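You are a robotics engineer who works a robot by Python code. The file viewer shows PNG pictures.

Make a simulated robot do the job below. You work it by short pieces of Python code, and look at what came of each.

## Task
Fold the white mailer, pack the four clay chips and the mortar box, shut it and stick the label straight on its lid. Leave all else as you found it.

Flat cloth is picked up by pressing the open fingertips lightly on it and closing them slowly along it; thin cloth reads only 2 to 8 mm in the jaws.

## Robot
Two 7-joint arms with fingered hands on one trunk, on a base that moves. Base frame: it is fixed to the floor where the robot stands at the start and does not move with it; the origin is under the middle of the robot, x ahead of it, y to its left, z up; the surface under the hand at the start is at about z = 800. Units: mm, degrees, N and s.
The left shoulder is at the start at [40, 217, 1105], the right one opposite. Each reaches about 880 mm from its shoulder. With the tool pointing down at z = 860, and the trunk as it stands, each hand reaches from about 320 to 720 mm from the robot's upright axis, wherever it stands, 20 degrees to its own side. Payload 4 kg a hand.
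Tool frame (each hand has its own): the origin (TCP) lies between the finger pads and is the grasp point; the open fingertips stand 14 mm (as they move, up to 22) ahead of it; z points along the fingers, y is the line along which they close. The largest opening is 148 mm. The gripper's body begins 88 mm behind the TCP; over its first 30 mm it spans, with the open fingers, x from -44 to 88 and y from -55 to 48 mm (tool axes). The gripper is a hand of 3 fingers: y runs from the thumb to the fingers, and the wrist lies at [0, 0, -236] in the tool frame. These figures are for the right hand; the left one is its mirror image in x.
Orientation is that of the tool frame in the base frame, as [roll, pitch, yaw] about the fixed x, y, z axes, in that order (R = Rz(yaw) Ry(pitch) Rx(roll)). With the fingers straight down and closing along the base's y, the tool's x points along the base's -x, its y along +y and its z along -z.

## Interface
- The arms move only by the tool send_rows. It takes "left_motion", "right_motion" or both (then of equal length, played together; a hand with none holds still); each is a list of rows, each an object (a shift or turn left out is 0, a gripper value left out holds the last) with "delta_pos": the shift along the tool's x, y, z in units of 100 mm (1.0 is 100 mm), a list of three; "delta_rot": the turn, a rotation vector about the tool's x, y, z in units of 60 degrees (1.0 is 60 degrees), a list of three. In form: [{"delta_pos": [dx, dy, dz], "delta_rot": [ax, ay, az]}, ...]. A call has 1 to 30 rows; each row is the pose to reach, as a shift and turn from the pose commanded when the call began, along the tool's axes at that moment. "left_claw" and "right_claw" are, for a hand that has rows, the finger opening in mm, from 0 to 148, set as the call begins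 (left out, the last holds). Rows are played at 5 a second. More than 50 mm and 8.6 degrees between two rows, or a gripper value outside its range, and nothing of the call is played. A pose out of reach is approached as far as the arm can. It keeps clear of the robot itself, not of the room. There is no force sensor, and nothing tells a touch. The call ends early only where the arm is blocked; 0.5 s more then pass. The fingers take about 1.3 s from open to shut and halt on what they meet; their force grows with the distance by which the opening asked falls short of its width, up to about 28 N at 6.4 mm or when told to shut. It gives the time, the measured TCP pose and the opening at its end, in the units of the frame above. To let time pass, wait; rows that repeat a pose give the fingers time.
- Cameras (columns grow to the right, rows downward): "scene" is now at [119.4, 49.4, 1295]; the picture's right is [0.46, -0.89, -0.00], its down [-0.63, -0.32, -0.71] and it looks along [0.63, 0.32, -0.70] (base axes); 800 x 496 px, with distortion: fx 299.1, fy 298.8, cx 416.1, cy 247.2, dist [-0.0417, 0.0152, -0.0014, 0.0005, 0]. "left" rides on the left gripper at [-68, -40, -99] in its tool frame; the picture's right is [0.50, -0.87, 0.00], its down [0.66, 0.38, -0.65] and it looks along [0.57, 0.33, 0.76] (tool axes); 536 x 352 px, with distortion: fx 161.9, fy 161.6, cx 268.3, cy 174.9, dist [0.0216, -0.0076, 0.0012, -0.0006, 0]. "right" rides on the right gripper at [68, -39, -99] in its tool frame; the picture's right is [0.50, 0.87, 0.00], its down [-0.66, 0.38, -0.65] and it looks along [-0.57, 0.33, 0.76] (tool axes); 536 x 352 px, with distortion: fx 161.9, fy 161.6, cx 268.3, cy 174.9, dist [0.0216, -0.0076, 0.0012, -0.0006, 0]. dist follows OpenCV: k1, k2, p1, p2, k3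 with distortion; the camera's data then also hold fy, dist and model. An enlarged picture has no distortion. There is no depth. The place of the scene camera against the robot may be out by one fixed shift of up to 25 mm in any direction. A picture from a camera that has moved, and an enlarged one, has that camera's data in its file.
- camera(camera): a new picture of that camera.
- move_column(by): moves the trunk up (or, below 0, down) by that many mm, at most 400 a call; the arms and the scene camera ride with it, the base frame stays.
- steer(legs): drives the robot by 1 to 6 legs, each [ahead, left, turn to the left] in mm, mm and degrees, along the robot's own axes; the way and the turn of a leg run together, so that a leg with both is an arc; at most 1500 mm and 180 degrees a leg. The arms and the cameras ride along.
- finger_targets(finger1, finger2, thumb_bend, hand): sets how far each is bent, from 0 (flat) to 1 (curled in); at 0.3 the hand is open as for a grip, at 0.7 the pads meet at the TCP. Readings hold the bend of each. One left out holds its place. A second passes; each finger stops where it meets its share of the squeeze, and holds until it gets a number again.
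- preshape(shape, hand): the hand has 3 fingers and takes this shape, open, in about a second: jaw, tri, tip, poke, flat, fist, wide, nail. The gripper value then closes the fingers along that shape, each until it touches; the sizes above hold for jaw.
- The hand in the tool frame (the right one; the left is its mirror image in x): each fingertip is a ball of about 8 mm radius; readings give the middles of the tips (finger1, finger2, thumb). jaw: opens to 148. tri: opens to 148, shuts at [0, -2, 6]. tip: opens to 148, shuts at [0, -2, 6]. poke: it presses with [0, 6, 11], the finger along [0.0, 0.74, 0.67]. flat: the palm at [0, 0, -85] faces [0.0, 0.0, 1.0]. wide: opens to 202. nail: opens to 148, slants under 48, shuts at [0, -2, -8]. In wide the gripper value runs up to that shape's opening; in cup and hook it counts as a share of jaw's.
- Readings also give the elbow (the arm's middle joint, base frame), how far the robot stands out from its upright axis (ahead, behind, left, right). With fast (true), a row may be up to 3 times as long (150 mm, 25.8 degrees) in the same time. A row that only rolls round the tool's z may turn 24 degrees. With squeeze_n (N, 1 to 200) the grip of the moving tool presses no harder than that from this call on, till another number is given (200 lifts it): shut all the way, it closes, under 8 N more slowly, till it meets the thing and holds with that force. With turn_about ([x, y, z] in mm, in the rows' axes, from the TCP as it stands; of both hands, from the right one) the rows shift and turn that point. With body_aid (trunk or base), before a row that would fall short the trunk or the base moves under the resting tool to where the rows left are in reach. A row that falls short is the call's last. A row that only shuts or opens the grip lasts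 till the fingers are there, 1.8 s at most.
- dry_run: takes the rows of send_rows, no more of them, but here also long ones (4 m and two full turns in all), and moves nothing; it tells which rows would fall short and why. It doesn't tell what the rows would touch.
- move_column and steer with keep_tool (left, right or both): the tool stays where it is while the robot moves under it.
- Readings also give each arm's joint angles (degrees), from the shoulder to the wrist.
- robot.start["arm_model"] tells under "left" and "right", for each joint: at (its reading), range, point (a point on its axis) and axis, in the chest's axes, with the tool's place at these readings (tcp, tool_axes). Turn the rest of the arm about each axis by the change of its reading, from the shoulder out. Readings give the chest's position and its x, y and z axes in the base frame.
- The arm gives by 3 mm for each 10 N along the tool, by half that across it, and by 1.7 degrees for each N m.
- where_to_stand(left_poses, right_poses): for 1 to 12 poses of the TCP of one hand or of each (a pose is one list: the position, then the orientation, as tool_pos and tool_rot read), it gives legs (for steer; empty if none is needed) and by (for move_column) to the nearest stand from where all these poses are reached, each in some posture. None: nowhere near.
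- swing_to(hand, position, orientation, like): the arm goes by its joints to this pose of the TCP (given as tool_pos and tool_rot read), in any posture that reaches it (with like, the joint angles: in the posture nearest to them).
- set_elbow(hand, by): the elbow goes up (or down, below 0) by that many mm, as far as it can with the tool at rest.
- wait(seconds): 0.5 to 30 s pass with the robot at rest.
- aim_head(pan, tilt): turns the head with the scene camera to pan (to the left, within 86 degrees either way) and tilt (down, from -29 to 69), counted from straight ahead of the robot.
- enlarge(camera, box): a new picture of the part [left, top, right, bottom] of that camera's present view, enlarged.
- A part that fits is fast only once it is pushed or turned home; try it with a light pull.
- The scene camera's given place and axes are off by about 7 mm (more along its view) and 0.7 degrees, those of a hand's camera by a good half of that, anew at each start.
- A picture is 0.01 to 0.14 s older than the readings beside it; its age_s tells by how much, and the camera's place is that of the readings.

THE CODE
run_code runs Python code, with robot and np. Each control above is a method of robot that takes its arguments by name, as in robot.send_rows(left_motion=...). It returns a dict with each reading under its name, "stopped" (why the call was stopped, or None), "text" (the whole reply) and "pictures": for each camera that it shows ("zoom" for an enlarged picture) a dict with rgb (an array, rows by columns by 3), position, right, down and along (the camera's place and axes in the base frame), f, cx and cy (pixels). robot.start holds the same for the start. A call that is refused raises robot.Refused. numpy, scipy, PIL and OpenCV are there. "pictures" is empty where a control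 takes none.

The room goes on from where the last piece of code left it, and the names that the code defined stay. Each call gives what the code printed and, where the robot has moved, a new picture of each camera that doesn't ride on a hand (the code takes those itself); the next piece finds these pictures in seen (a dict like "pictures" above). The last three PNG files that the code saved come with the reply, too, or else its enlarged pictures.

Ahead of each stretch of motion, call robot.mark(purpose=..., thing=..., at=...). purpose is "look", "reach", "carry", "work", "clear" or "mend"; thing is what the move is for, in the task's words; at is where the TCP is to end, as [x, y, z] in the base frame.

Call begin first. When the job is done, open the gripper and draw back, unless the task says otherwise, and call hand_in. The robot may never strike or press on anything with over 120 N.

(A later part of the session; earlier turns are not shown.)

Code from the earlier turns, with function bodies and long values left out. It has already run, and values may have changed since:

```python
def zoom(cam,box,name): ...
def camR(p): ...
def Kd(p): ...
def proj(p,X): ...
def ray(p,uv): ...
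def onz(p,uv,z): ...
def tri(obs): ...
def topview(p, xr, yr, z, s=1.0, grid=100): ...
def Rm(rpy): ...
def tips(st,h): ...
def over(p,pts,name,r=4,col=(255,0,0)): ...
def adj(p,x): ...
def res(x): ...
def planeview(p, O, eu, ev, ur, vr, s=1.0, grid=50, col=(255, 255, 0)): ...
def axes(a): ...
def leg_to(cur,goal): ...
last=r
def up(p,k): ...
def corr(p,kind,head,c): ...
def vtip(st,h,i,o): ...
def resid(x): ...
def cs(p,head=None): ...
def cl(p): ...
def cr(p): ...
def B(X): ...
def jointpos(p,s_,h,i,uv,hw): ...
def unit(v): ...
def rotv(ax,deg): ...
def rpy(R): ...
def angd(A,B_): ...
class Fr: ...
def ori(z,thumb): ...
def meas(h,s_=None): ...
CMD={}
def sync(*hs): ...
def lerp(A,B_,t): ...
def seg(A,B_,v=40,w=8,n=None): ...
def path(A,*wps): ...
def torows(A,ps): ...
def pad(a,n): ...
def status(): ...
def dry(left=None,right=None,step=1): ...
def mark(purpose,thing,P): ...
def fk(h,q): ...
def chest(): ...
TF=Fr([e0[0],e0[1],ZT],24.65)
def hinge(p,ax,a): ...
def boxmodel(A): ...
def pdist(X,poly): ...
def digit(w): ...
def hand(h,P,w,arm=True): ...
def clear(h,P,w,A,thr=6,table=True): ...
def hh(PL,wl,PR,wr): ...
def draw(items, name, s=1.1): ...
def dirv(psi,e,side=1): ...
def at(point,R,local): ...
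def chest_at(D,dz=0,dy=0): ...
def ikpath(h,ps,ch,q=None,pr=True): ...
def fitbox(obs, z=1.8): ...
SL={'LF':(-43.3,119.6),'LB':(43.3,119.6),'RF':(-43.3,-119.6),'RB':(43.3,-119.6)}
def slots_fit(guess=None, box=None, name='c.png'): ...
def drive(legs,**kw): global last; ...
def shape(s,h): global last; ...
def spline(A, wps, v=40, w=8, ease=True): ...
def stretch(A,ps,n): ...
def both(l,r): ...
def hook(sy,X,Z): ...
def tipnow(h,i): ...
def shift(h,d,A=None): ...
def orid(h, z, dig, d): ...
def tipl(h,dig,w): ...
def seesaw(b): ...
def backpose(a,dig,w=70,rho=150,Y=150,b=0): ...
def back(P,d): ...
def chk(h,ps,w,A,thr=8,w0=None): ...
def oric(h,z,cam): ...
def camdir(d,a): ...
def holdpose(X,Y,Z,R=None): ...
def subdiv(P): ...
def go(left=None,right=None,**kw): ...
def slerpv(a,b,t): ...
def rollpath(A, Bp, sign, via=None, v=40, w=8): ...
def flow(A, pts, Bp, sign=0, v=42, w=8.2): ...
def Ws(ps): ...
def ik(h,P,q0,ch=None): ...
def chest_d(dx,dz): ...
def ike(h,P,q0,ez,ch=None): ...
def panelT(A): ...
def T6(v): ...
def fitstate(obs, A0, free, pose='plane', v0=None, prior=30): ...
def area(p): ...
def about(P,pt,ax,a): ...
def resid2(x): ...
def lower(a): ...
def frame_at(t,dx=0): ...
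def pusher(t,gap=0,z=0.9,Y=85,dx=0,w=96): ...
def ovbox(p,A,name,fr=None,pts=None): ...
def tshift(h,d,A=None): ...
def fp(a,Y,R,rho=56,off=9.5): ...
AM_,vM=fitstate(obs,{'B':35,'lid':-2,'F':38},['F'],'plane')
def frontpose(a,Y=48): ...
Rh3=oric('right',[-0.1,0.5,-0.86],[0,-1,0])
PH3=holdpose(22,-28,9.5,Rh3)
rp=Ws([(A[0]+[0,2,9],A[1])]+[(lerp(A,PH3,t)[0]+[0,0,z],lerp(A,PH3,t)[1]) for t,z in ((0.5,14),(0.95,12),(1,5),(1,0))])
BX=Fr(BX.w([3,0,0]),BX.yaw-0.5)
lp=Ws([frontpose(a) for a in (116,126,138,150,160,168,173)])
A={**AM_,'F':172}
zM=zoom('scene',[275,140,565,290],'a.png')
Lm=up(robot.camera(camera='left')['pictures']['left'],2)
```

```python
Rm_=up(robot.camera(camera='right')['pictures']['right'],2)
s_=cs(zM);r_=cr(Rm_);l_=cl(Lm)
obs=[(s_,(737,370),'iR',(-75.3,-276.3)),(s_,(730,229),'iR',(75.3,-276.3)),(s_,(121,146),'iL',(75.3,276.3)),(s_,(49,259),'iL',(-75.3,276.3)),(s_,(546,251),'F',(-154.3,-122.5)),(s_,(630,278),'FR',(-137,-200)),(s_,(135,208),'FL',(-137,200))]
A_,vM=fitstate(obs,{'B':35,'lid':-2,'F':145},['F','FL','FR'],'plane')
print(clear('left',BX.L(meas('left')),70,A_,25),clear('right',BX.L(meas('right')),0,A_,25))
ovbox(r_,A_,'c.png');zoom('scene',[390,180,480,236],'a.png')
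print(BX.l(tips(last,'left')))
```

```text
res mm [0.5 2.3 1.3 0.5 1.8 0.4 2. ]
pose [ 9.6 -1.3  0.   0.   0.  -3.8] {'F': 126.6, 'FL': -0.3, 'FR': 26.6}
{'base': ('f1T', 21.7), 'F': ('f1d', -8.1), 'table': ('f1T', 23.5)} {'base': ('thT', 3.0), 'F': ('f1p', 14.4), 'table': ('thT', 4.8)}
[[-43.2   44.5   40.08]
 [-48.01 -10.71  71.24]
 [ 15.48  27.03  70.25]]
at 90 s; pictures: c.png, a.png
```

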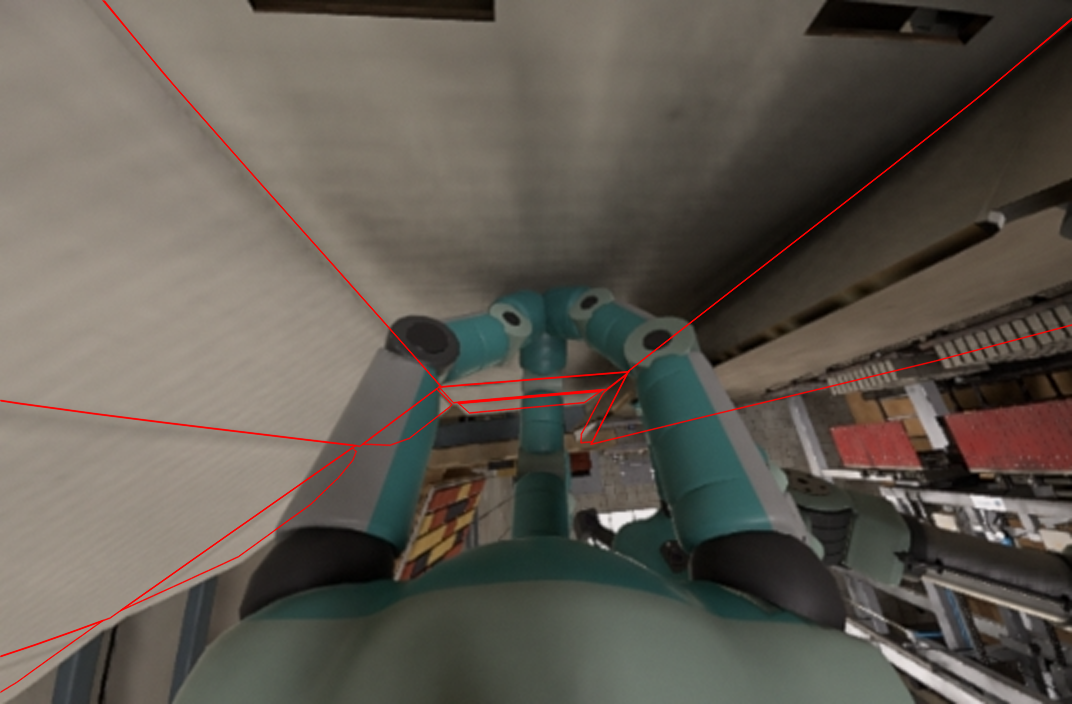

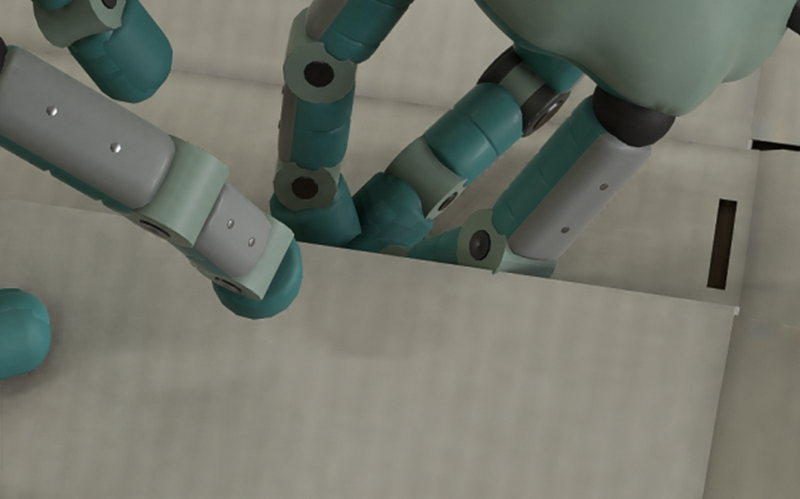

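```python
BX=Fr(BX.w([vM[0],vM[1],0]),BX.yaw+vM[5])
lp=Ws([frontpose(a,42) for a in (150,136,122,108,94,80,68,58)])
mark('work','white mailer front wall',lp[-1])
go(left=lp);print(BX.l(tips(last,'left')))
A={**AM_,'F':70}
zM=zoom('scene',[275,140,565,290],'a.png');ovbox(cs(zM),A,'a.png')
Lm=up(robot.camera(camera='left')['pictures']['left'],2);ovbox(cl(Lm),A,'b.png')
Rm_=up(robot.camera(camera='right')['pictures']['right'],2);ovbox(cr(Rm_),A,'c.png')
```

```text
left box [-110.1   22.5   86.1] err [ 1.1 -0.2  1.2] rot err 0.3 open 69.5 q [  49.   37.  -44.  111. -124.   79.   22.] elb [-409.  337.  121.]
right box [ 14.9 -29.   20.4] err [ 2.7 -0.1  5.7] rot err 0.4 open 0.0 q [ 82.  17. -90.  56. -91.  80.  49.] elb [-158. -343.  256.]
[[-121.66   42.1    47.78]
 [-132.65  -11.52   99.37]
 [ -68.79   25.62   99.04]]
at 92 s; pictures: scene, a.png, b.png, c.png
```

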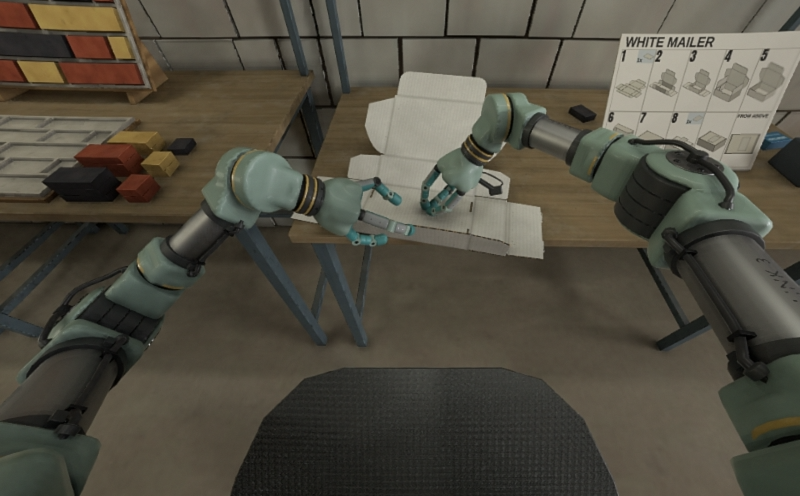

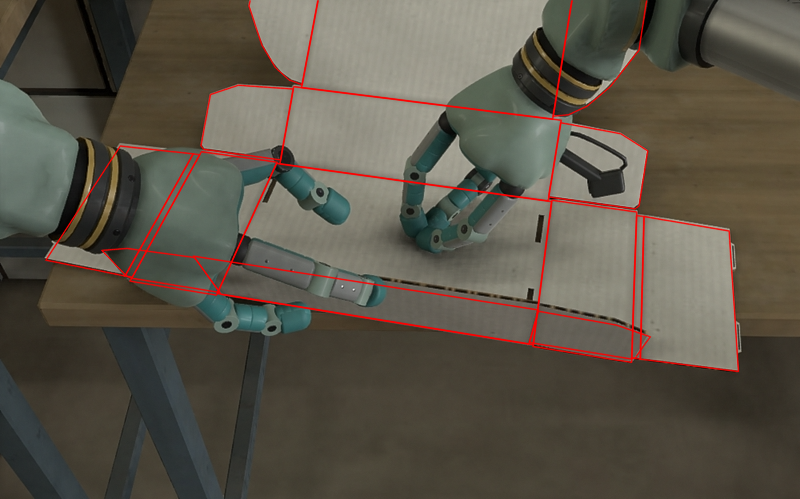

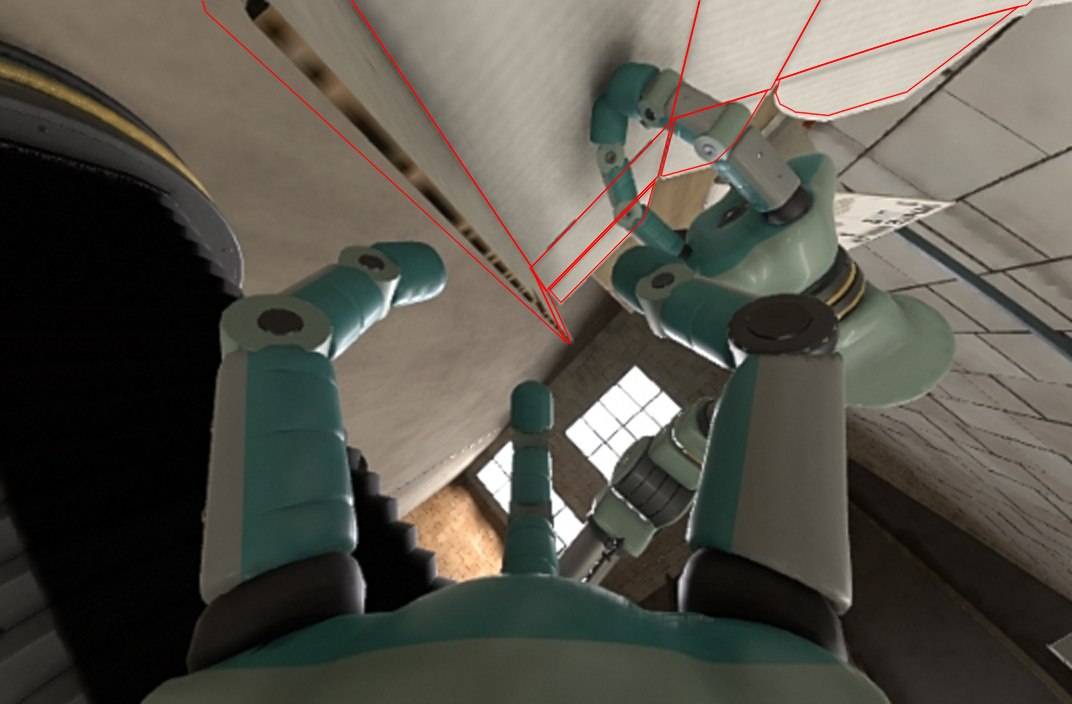

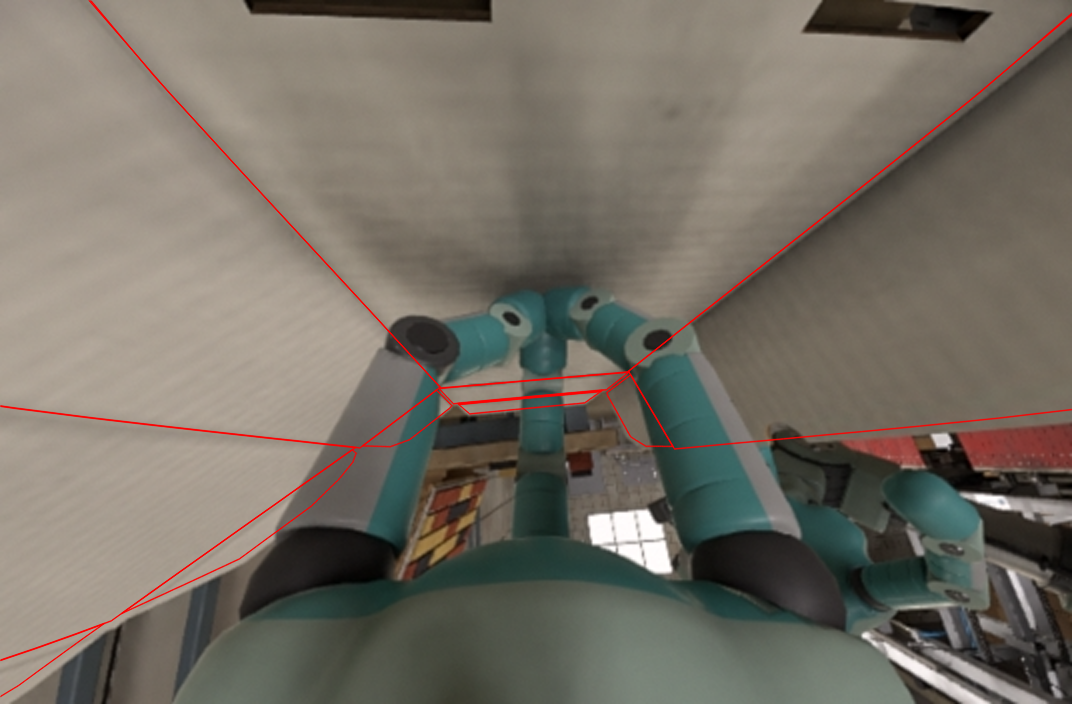

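```python
s_=cs(zM);r_=cr(Rm_);l_=cl(Lm)
obs=[(s_,(737,370),'iR',(-75.3,-276.3)),(s_,(730,229),'iR',(75.3,-276.3)),(s_,(121,146),'iL',(75.3,276.3)),(s_,(540,306),'F',(-154.3,-122.5)),(s_,(647,333),'FR',(-137,-200)),(s_,(539,229),'base',SL['RB']),(l_,(268,4),'F',(-154.3,122.5))]
A_,vM=fitstate(obs,{'B':35,'lid':-2,'F':76},['F'],'plane')
BX=Fr(BX.w([vM[0],vM[1],0]),BX.yaw+vM[5]);AM_['F']=A_['F'];print(TF.l(BX.o),BX.yaw-TF.yaw)
sync('left')
Rh4=oric('right',[0.1,0.5,-0.86],[-0.3,-1,0]);PH4=holdpose(15,-243,9.5,Rh4)
A=BX.L(CMD['right'])
rp=Ws([(A[0]+[0,0,9],A[1])]+flow((A[0]+[0,0,9],A[1]),[(0.15,A[0]+[0,-22,22]),(0.85,PH4[0]+[0,12,22])],(PH4[0]+[0,0,10],PH4[1]))+[(PH4[0]+[0,0,4],PH4[1]),PH4])
chk('right',rp[:-2],0,AM_,8)
def frontpose(a,Y=34):
    rho=np.interp(a,[70,120,175],[62,52,48]);R=orid('left',dirv(62,np.interp(a,[20,100,175],[36,42,52])),'f1',[0,0,-1])
    return fp(a,Y,R,rho,10)
for a in (80,112,140,168): print(a,clear('left',frontpose(a),70,{**AM_,'F':a},12),clear('right',PH4,0,{**AM_,'F':a,'B':165},25))
dry(left=Ws([frontpose(a) for a in range(70,175,20)]),right=rp)
```

```text
res mm [2.2 0.5 1.2 1.  3.4 2.  3.2]
pose [-0.  -0.9  0.   0.   0.   0.1] {'F': 72.1}
[72.43 12.05  0.  ] -10.624816523828816
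right 7 rows {'base': ('thT', 6.3, 0), 'iR': ('thT', 7.6, 6)}
80 {'F': ('f1T', 1.1)} {'iR': ('thT', -2.4), 'table': ('thT', -0.6)}
112 {'F': ('f1T', 1.1)} {'iR': ('thT', -2.4), 'table': ('thT', -0.6)}
140 {'F': ('f1T', 1.1)} {'iR': ('thT', -2.4), 'table': ('thT', -0.6)}
168 {'base': ('f1T', 11.0), 'F': ('f1T', 1.1)} {'iR': ('thT', -2.4), 'table': ('thT', -0.6)}
every row is in reach
left fingertips at the last pose, as now bent (base frame): [[112.0, 559.0, 815.0], [119.0, 497.0, 856.0], [174.0, 546.0, 855.0]]
right fingertips at the last pose, as now bent (base frame): [[222.0, 300.0, 808.0], [228.0, 308.0, 812.0], [232.0, 300.0, 808.0]]
at 92 s; pictures: scene
```

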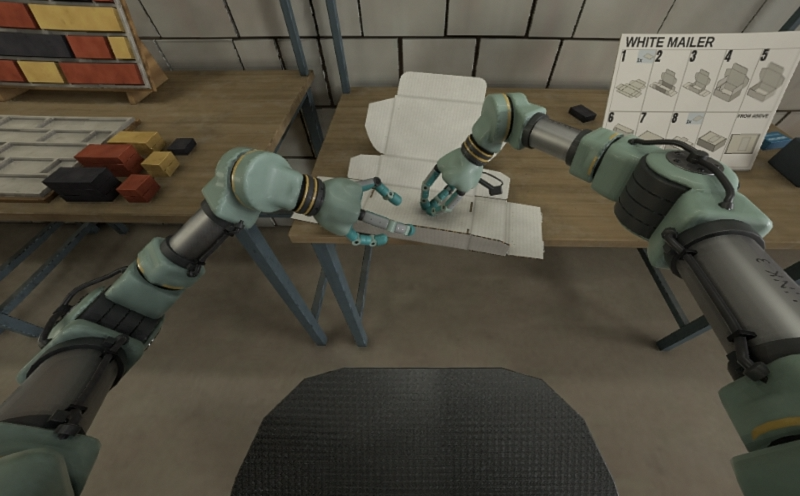

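```python
mark('reach','white mailer right flap',rp[-1])
go(left=Ws(seg(BX.L(CMD['left']),frontpose(66),n=len(rp))),right=rp)
def err(h): return BX.l(meas(h)[0])-BX.l(CMD[h][0])
lp=Ws([frontpose(a) for a in (76,90,106,122,136,146,152)])
mark('work','white mailer front wall',BX.W(frontpose(172)))
go(left=lp)
if np.linalg.norm(err('left'))<5:
    go(left=Ws([frontpose(a) for a in (158,165,171)]))
print(BX.l(tips(last,'left')))
A={**AM_,'F':168}
zM=zoom('scene',[275,140,565,290],'a.png');ovbox(cs(zM),A,'a.png')
Lm=up(robot.camera(camera='left')['pictures']['left'],2);ovbox(cl(Lm),A,'b.png')
Rm_=up(robot.camera(camera='right')['pictures']['right'],2);ovbox(cr(Rm_),A,'c.png')
```

```text
left box [-104.7   15.1   88.5] err [ 0.3  1.1 -2. ] rot err 0.4 open 69.5 q [  52.   35.  -45.  109. -124.   81.   20.] elb [-394.  331.  125.]
right box [  14.9 -245.    20. ] err [0.5 1.  5.3] rot err 0.4 open 0.0 q [ 79.  51. -87.  86. -97.  68.  69.] elb [-223. -547.  257.]
left box [-29.2   9.4  64.9] err [-0.4  0.6 -0.9] rot err 0.4 open 69.0 q [  63.   26.  -54.   87. -125.   85.   11.] elb [-337.  286.  162.]
right box [  16.5 -245.5   20.5] err [2.1 0.5 5.8] rot err 0.7 open 0.0 q [ 79.  51. -87.  86. -97.  68.  69.] elb [-223. -547.  257.]
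left box [-21.    9.3  48.7] err [ 0.1  1.7 -1.1] rot err 0.3 open 70.1 q [  64.   24.  -57.   84. -126.   86.   10.] elb [-324.  279.  166.]
right box [  16.4 -245.5   20.5] err [2.  0.5 5.8] rot err 0.7 open 0.0 q [ 79.  51. -87.  86. -97.  68.  69.] elb [-223. -547.  257.]
[[-34.8   35.89  17.76]
 [-44.28 -27.28  58.  ]
 [ 21.54   9.02  57.11]]
at 98 s; pictures: scene, a.png, b.png, c.png
```

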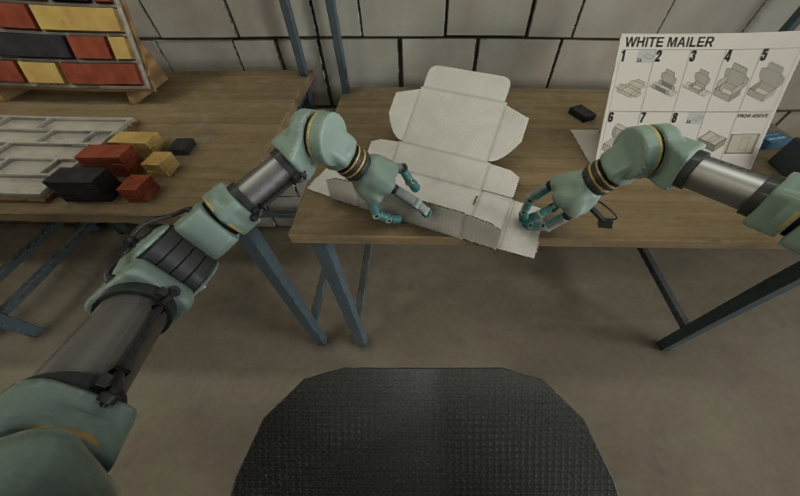

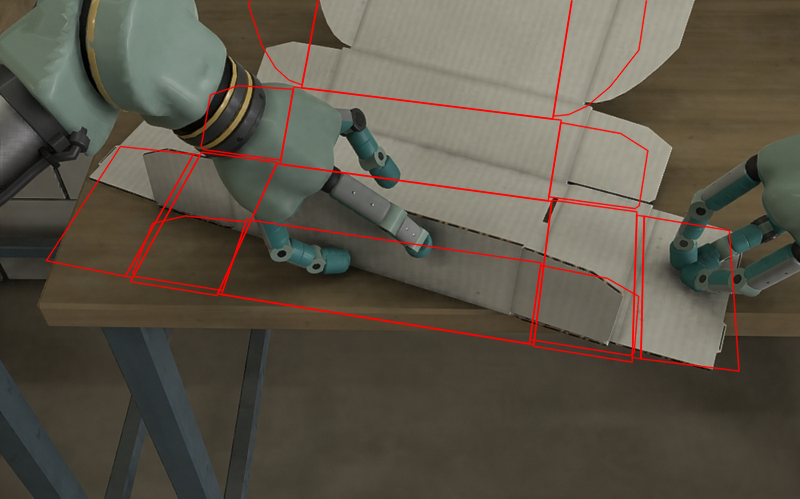

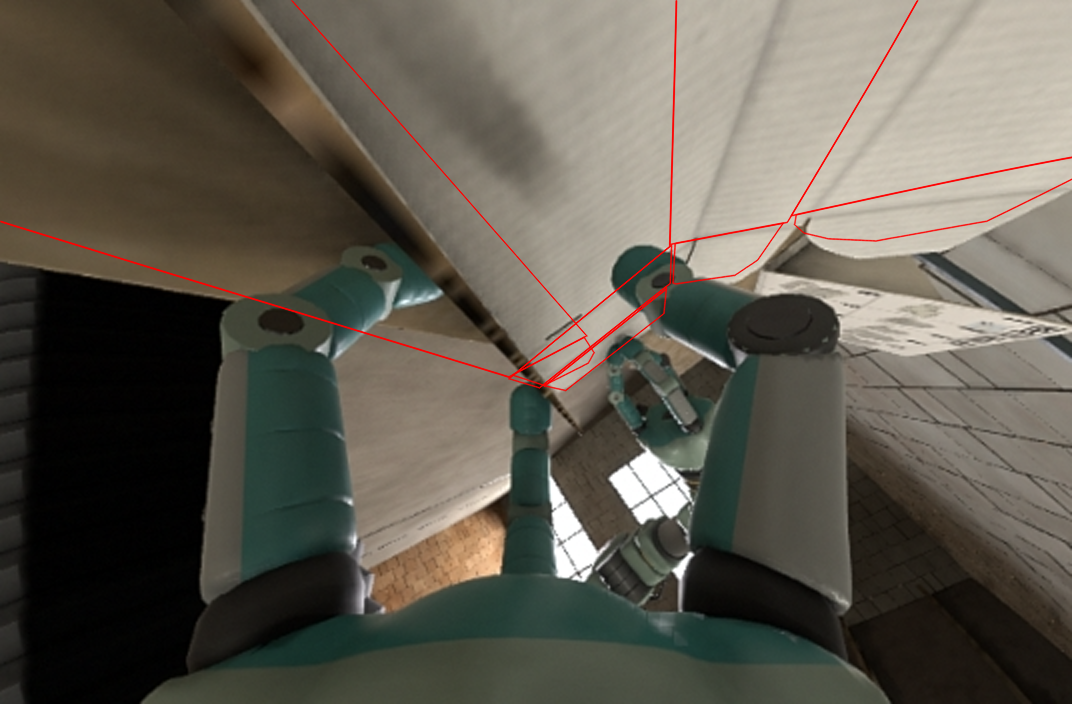

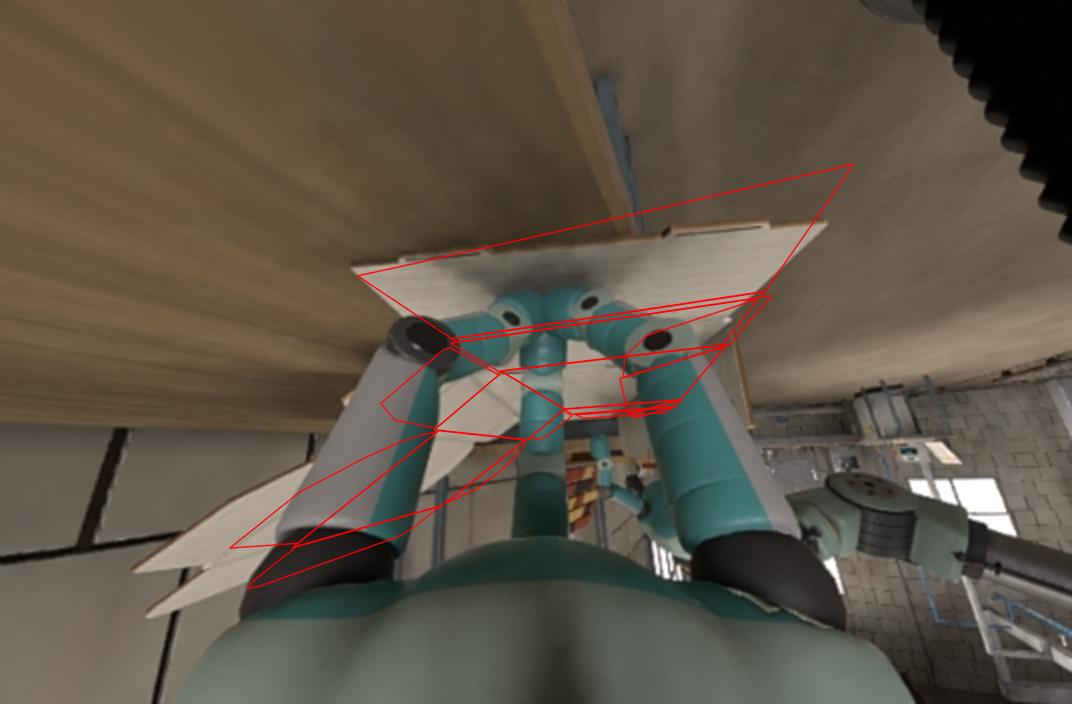

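```python
s_=cs(zM);r_=cr(Rm_);l_=cl(Lm);zN=zoom('scene',[370,55,550,200],'c.png');Sf=cs(seen['scene'])
obs=[(s_,(711,369),'iR',(-75.3,-276.3)),(s_,(90,177),'iL',(-75.3,276.3)),(s_,(523,245),'F',(-154.3,-122.5)),(s_,(622,293),'FR',(-137,-200)),(s_,(144,154),'FL',(-137,200)),(s_,(672,149),'BR',(137,-200)),(s_,(269,52),'BL',(137,200)),
(r_,(829,223),'iR',(-75.3,-276.3)),(r_,(351,267),'iR',(75.3,-276.3)),(r_,(133,571),'dR',(286.5,-179.5)),(l_,(563,328),'base',SL['RF']),(Sf,(529,119),'dR',(286.5,-179.5)),(Sf,(395,92),'dL',(286.5,179.5))]
A_,vM=fitstate(obs,{'B':35,'lid':-2,'F':85},['F','B'],'plane',[50,0,0,0,0,-12])
print(clear('left',BX.L(meas('left')),70,A_,25))
BX=Fr(BX.w([vM[0],vM[1],0]),BX.yaw+vM[5]);A_.pop('T');AM_=A_;print(TF.l(BX.o),BX.yaw-TF.yaw)
ovbox(s_,AM_,'a.png');ovbox(l_,AM_,'b.png');ovbox(cs(zN),AM_,'c.png');print(BX.l(tips(last,'left')),BX.l(tips(last,'right')))
```

```text
res mm [0.6 3.2 0.9 1.6 1.8 1.7 6.8 2.8 2.4 4.6 3.1 1.6 1.1]
pose [ 47.1   0.7   0.    0.    0.  -11. ] {'F': 92.4, 'B': 35.3}
{'base': ('f1T', 8.6), 'F': ('f2T', -3.3), 'FL': ('cam', 14.2), 'table': ('f1T', 9.3)}
[118.89   4.04   0.  ] -21.589449390547042
[[-87.14  18.97  17.76]
 [-84.43 -44.86  58.  ]
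 [-26.72   3.3   57.11]] [[   9.58 -245.46   15.13]
 [  15.85 -238.87   18.36]
 [  19.4  -246.3    15.25]]
at 98 s; pictures: a.png, b.png, c.png
```

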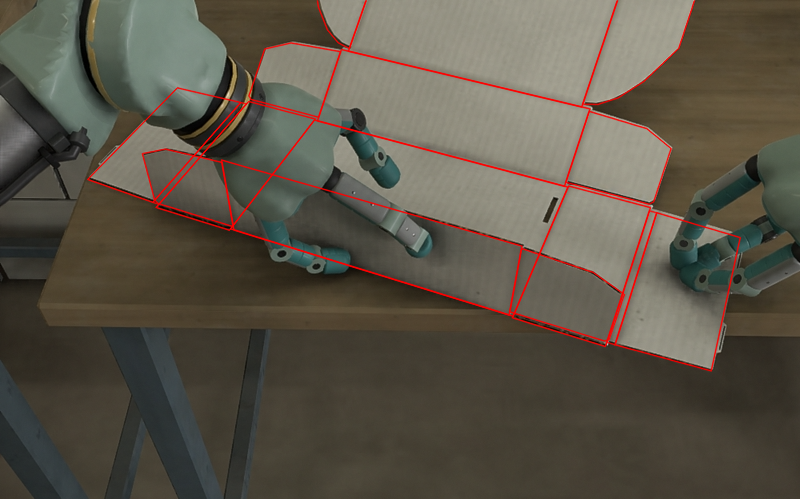

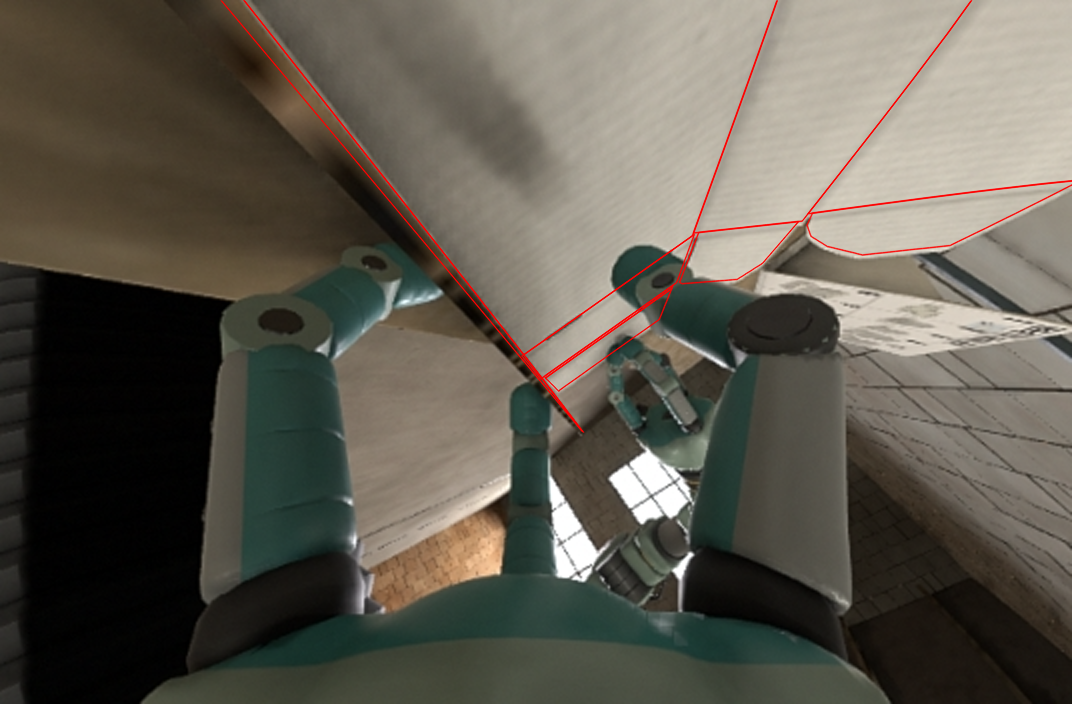

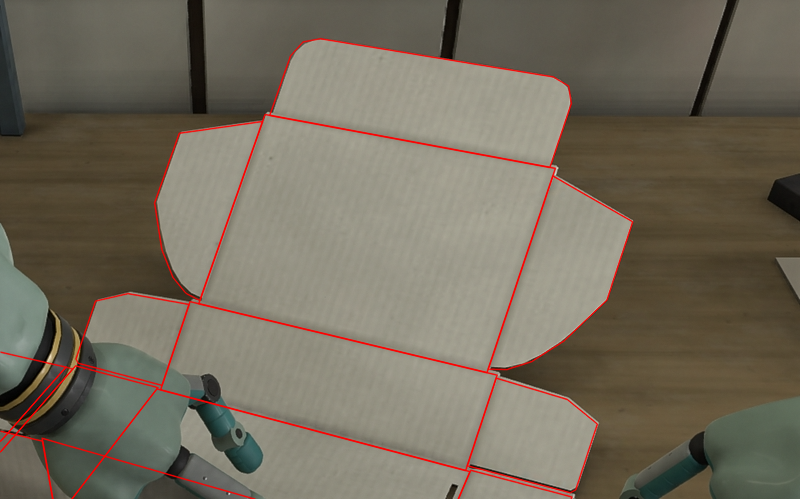

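```python
AM_['F']=74
A0=BX.L(CMD['left']);P0=frontpose(58)
lp=Ws(flow(A0,[(0.35,A0[0]+[-26,4,8])],P0,v=16))
chk('left',lp[1:],70,AM_,10)
rp=[shift('right',[0,0,z]) for z in (8,25,48,62)]
l,r=both(lp,rp)
mark('mend','white mailer front wall',l[-1])
go(l,r)
Pr=BX.L((CMD['right'][0]+chest()[1][:,0]*125,CMD['right'][1]));print(clear('right',Pr,0,AM_,40))
```

```text
left 4 rows {'F': ('f2T', 2.3, 0)}
left box [-112.8   15.6   82.9] err [-0.6  1.3 -2.5] rot err 0.4 open 69.3 q [  59.   32.  -48.   88. -109.   85.   -8.] elb [-461.  233.  152.]
right box [  14.  -248.6   77. ] err [-0.8 -0.2  0.3] rot err 0.1 open 0.0 q [ 86.  52. -87.  88. -97.  75.  70.] elb [-163. -590.  285.]
{'BR': ('thT', 26.2)}
at 100 s; pictures: scene
```

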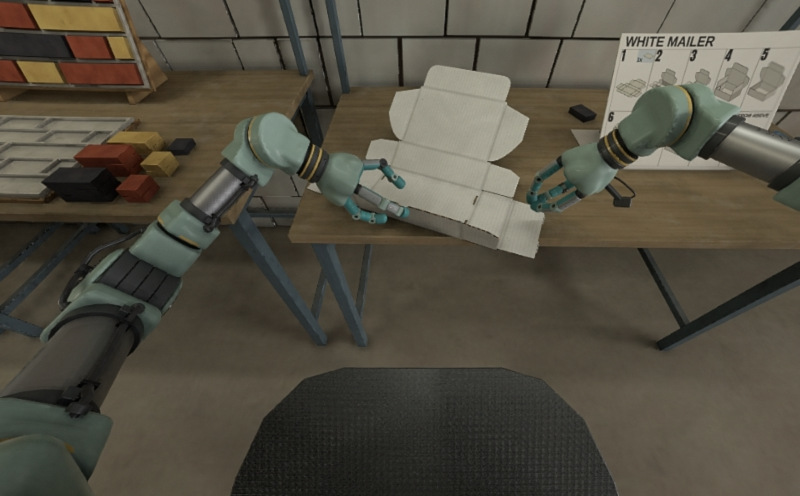

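```python
mark('reach','white mailer base',BX.w([45,-20,20]))
drive([[125,0,0]],keep_tool='left');sync();status()
zM=zoom('scene',[275,130,590,330],'a.png');ovbox(cs(zM),AM_,'a.png')
Lm=up(robot.camera(camera='left')['pictures']['left'],2);ovbox(cl(Lm),AM_,'b.png')
Rm_=up(robot.camera(camera='right')['pictures']['right'],2);ovbox(cr(Rm_),AM_,'c.png')
```

```text
t 103.1 robot [-420.1   -3.6    0. ] 0.75
left box [-113.2   16.    83. ] err [0. 0. 0.] rot err 0.0 open 69.3 q [  47.   41.  -44.  119. -116.   82.   13.] elb [-423.  306.  122.]
right box [ 131.  -200.8   77. ] err [0. 0. 0.] rot err 0.0 open 0.0 q [ 85.  52. -87.  88. -97.  75.  70.] elb [ -48. -542.  289.]
at 103 s; pictures: scene, a.png, b.png, c.png
```

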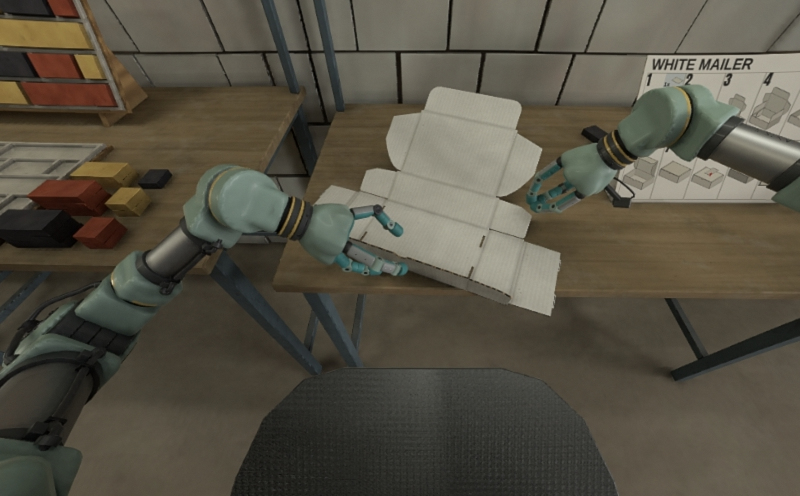

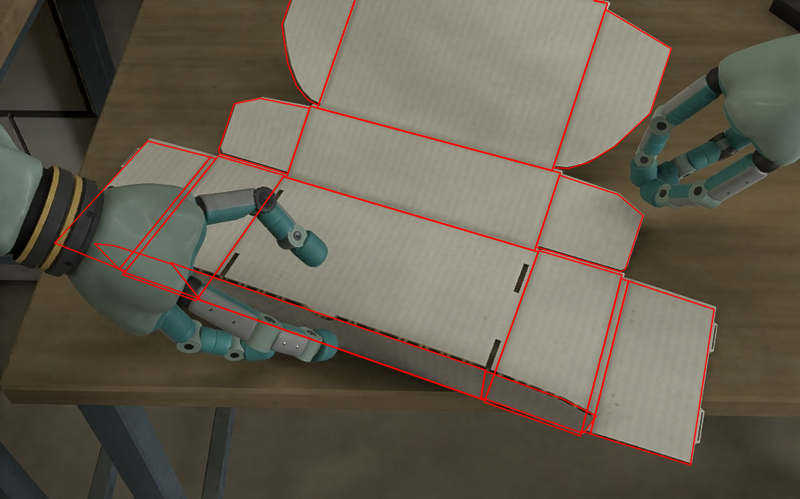

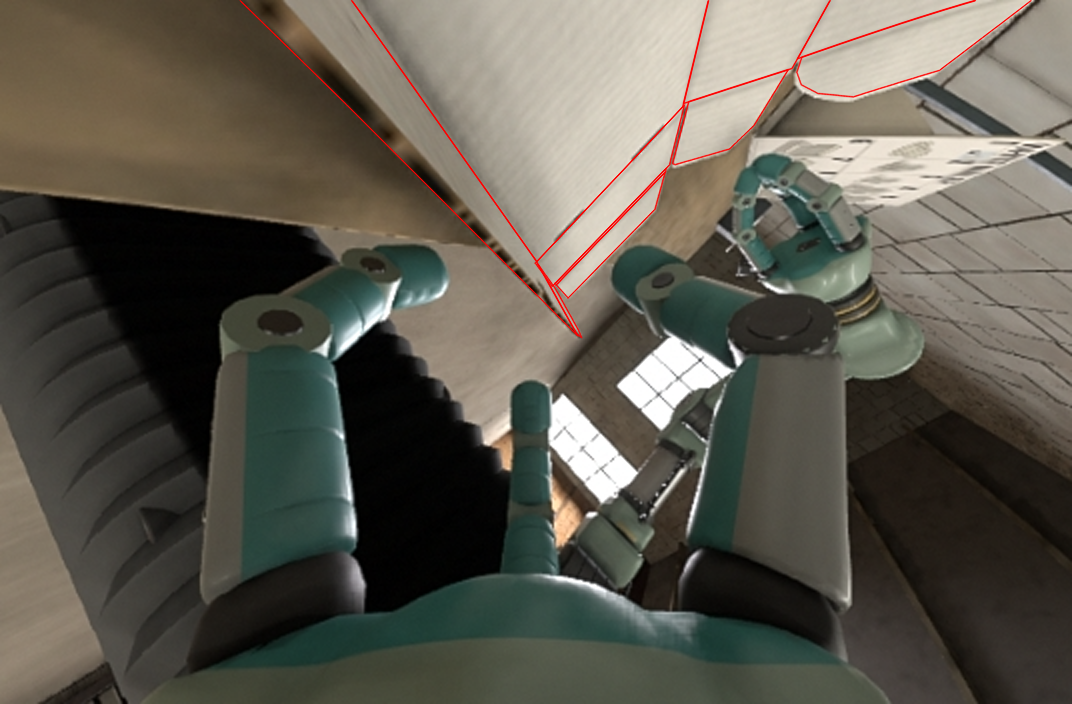

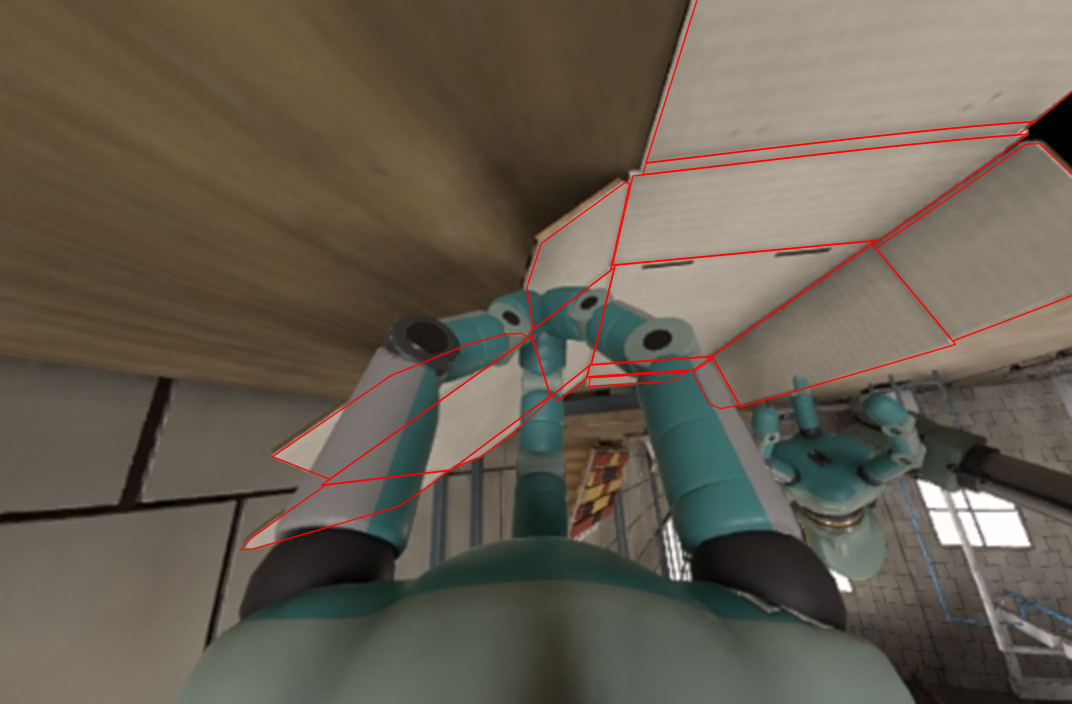

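```python
Rh3=oric('right',[0.0,0.55,-0.83],[0,-1,0]);PH3=holdpose(48,-18,9,Rh3);PHc=holdpose(48,-18,16,Rh3)
for a in (74,112,140,155,171):
    A={**AM_,'F':a};print(a,clear('left',frontpose(a,48),70,A,12),clear('right',PHc,0,A,30),hh(frontpose(a,48),70,PHc,0))
A=BX.L(CMD['right'])
rp=Ws(flow(A,[(0.45,[75,-120,72]),(0.85,PH3[0]+[0,-10,26])],(PH3[0]+[0,0,11],PH3[1]))+[(PH3[0]+[0,0,4],PH3[1]),PH3])
chk('right',rp[:-2],0,AM_,12)
dry(left=Ws([frontpose(a,48) for a in range(70,175,20)]),right=rp)
```

```text
74 {'F': ('f1T', 1.1)} {'base': ('thT', 4.3), 'B': ('thm', 17.5), 'table': ('thT', 6.1)} ('thT', 'f2p', 96.0)
112 {'F': ('f1T', 1.1)} {'base': ('thT', 4.3), 'B': ('thm', 17.5), 'table': ('thT', 6.1)} ('thT', 'f2p', 59.8)
140 {'F': ('f1T', 1.1)} {'base': ('thT', 4.3), 'F': ('f1p', 28.1), 'B': ('thm', 17.5), 'table': ('thT', 6.1)} ('thT', 'f2p', 35.6)
155 {'F': ('f1T', 1.1)} {'base': ('thT', 4.3), 'F': ('f1p', 19.2), 'B': ('thm', 17.5), 'table': ('thT', 6.1)} ('thT', 'f2p', 27.0)
171 {'base': ('f1T', 8.5), 'F': ('f1T', 1.1), 'table': ('f1T', 10.3)} {'base': ('thT', 4.3), 'F': ('f1m', 25.7), 'B': ('thm', 17.5), 'table': ('thT', 6.1)} ('thT', 'f2m', 22.6)
right 6 rows {'base': ('thT', 8.3, 5), 'table': ('thT', 10.1, 5)}
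every row is in reach
left fingertips at the last pose, as now bent (base frame): [[163.0, 591.0, 818.0], [157.0, 529.0, 858.0], [222.0, 567.0, 858.0]]
right fingertips at the last pose, as now bent (base frame): [[244.0, 529.0, 806.0], [247.0, 537.0, 811.0], [253.0, 529.0, 807.0]]
at 103 s; pictures: scene
```

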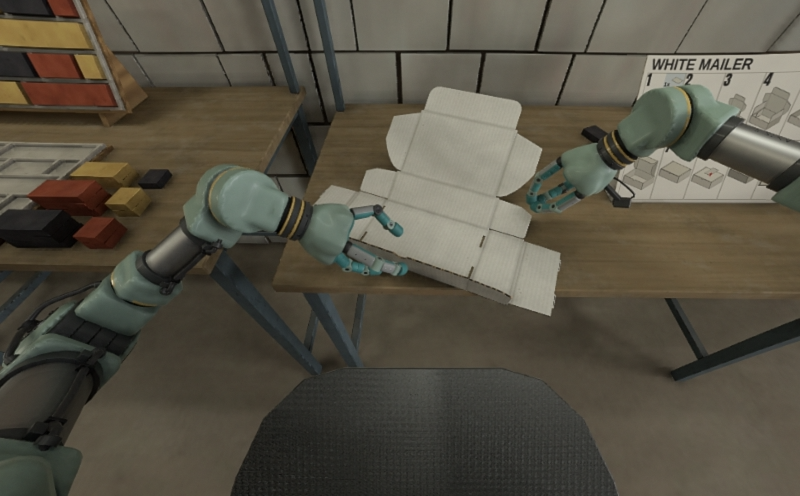

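```python
mark('reach','white mailer base',rp[-1])
go(left=Ws(seg(BX.L(CMD['left']),frontpose(66,48),n=len(rp))),right=rp)
lp=Ws([frontpose(a,48) for a in (76,90,106,122,136,145)])
mark('work','white mailer front wall',BX.W(frontpose(171,48)))
go(left=lp)
A={**AM_,'F':142}
zM=zoom('scene',[275,130,590,330],'a.png');ovbox(cs(zM),A,'a.png')
Rm_=up(robot.camera(camera='right')['pictures']['right'],2);ovbox(cr(Rm_),A,'c.png')
```

```text
left box [-104.4   27.4   91.4] err [ 0.6 -0.6  0.9] rot err 0.4 open 69.3 q [  49.   42.  -44.  116. -114.   83.   10.] elb [-420.  307.  131.]
right box [ 46.1 -20.6  19.7] err [-1.9  0.7  5.7] rot err 0.4 open 0.0 q [  78.   32.  -87.   92. -112.   62.   94.] elb [ -23. -424.  240.]
left box [-34.9  23.6  73.5] err [-2.1  0.2  2.4] rot err 0.7 open 68.1 q [  61.   32.  -54.  100. -119.   89.    6.] elb [-346.  281.  164.]
right box [ 46.4 -20.5  19.7] err [-1.6  0.8  5.7] rot err 0.4 open 0.0 q [  78.   32.  -87.   92. -112.   62.   94.] elb [ -22. -423.  241.]
at 107 s; pictures: scene, a.png, c.png
```

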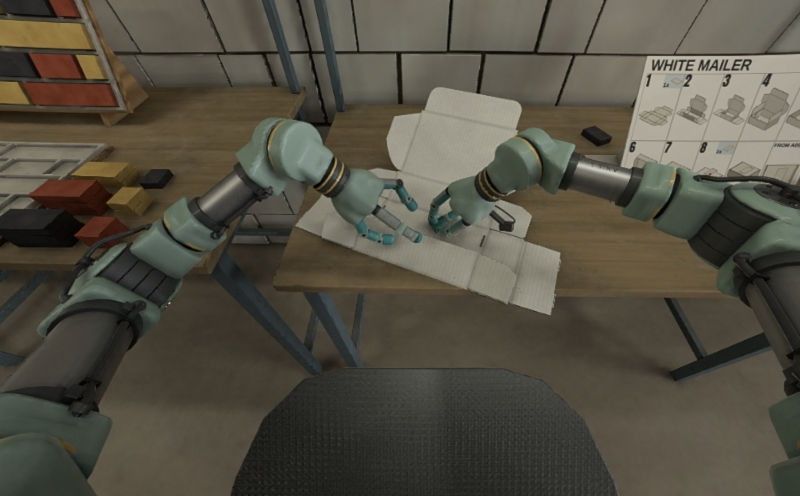

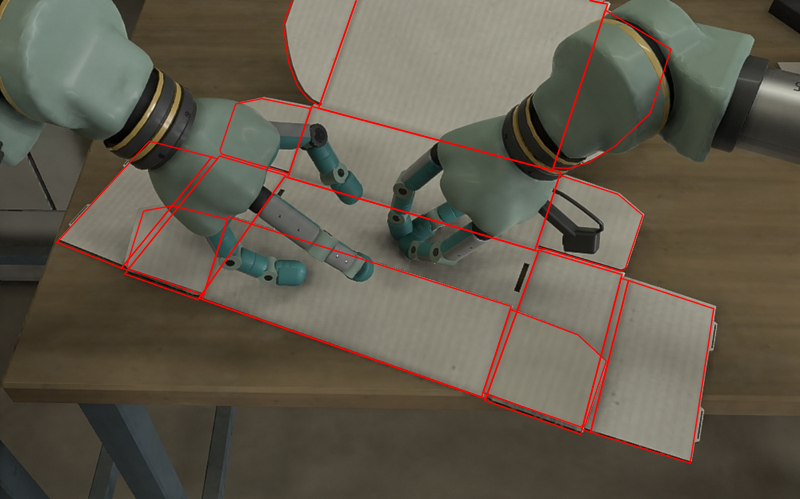

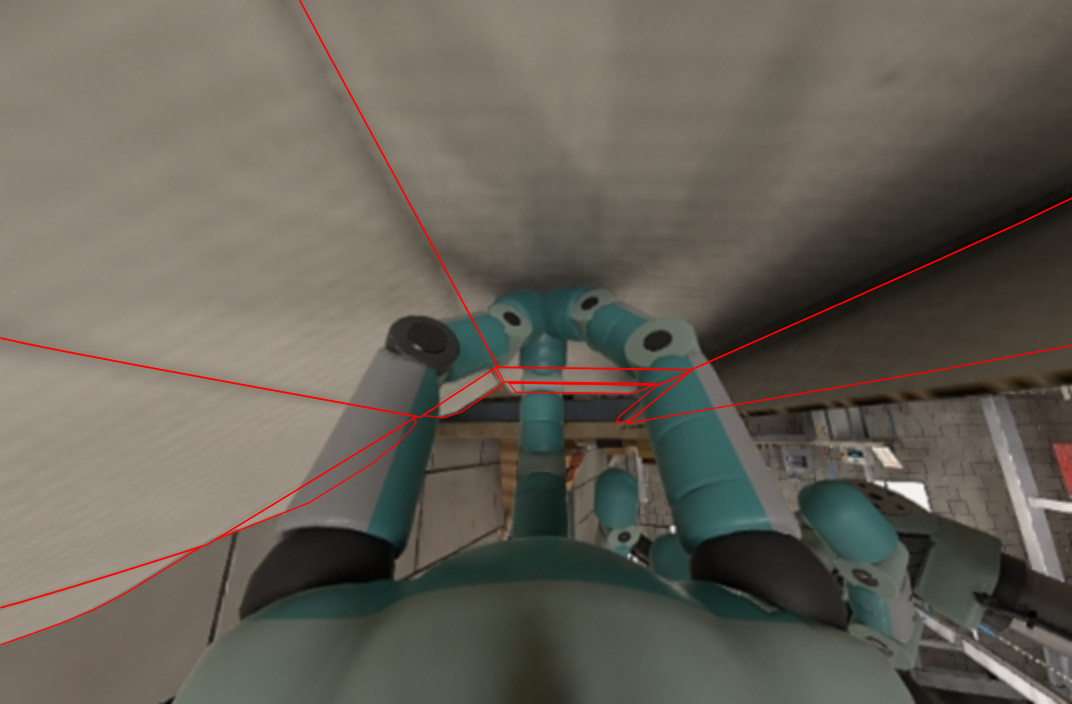

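```python
R_a=Rm_
go(left=Ws([frontpose(a,48) for a in (148,150)]));print(BX.l(tips(last,'left')))
Rm_=up(robot.camera(camera='right')['pictures']['right'],2)
for p in (R_a,Rm_):
    g=p['rgb'].astype(float).mean(2)[360:420,880:900].mean(1);print(g.round().astype(int)[::2])
for a in (128,132,136,140):
    T=panelT({'F':a})['F'];uv=proj(cr(Rm_),BX.w([(T@[-154.3,y,0,1])[:3] for y in np.linspace(-100,100,41)]));print(a,np.interp(890,uv[::-1,0],uv[::-1,1]))
```

```text
left box [-33.1  22.9  72.2] err [-3.2 -0.1  4.8] rot err 0.9 open 68.1 q [  61.   32.  -55.   99. -120.   89.    6.] elb [-340.  280.  162.]
right box [ 48.2 -20.   19.5] err [0.2 1.3 5.5] rot err 0.5 open 0.0 q [  78.   32.  -87.   92. -112.   62.   94.] elb [ -22. -423.  241.]
[[-47.14  46.29  42.73]
 [-56.88 -12.06  82.03]
 [  9.4   22.97  81.11]]
[56 57 57 57 58 59 60 61 61 61 61 62 63 63 63 63 63 58 50 37 24 28 55 66 68 70 73 76 79 80]
[62 63 63 64 64 64 64 65 66 66 67 64 56 48 43 42 46 51 54 51 49 54 58 61 64 66 65 70 75 76]
128 437.158712232888
132 422.3645180428962
136 404.97587934997534
140 384.8800322600772
at 108 s; pictures: scene
```

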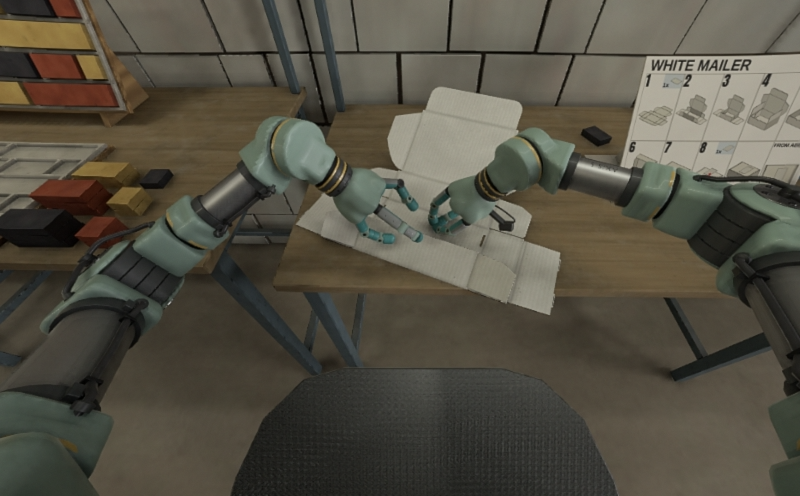

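```python
last=robot.wait(seconds=12)
lp=Ws([frontpose(a,48) for a in (140,126,110,94,80,68,62)])
mark('clear','white mailer front wall',lp[-1])
go(left=lp)
A={**AM_,'F':75}
zM=zoom('scene',[275,130,590,330],'a.png');ovbox(cs(zM),A,'a.png')
Lm=up(robot.camera(camera='left')['pictures']['left'],2);ovbox(cl(Lm),A,'b.png')
```

```text
left box [-107.9   27.9   88.8] err [ 0.8 -0.3  0.7] rot err 0.3 open 69.9 q [  48.   42.  -44.  117. -113.   82.   11.] elb [-426.  311.  135.]
right box [ 49.7 -19.6  19.4] err [1.7 1.7 5.4] rot err 0.5 open 0.0 q [  78.   32.  -87.   92. -113.   62.   94.] elb [ -22. -423.  241.]
at 122 s; pictures: scene, a.png, b.png
```

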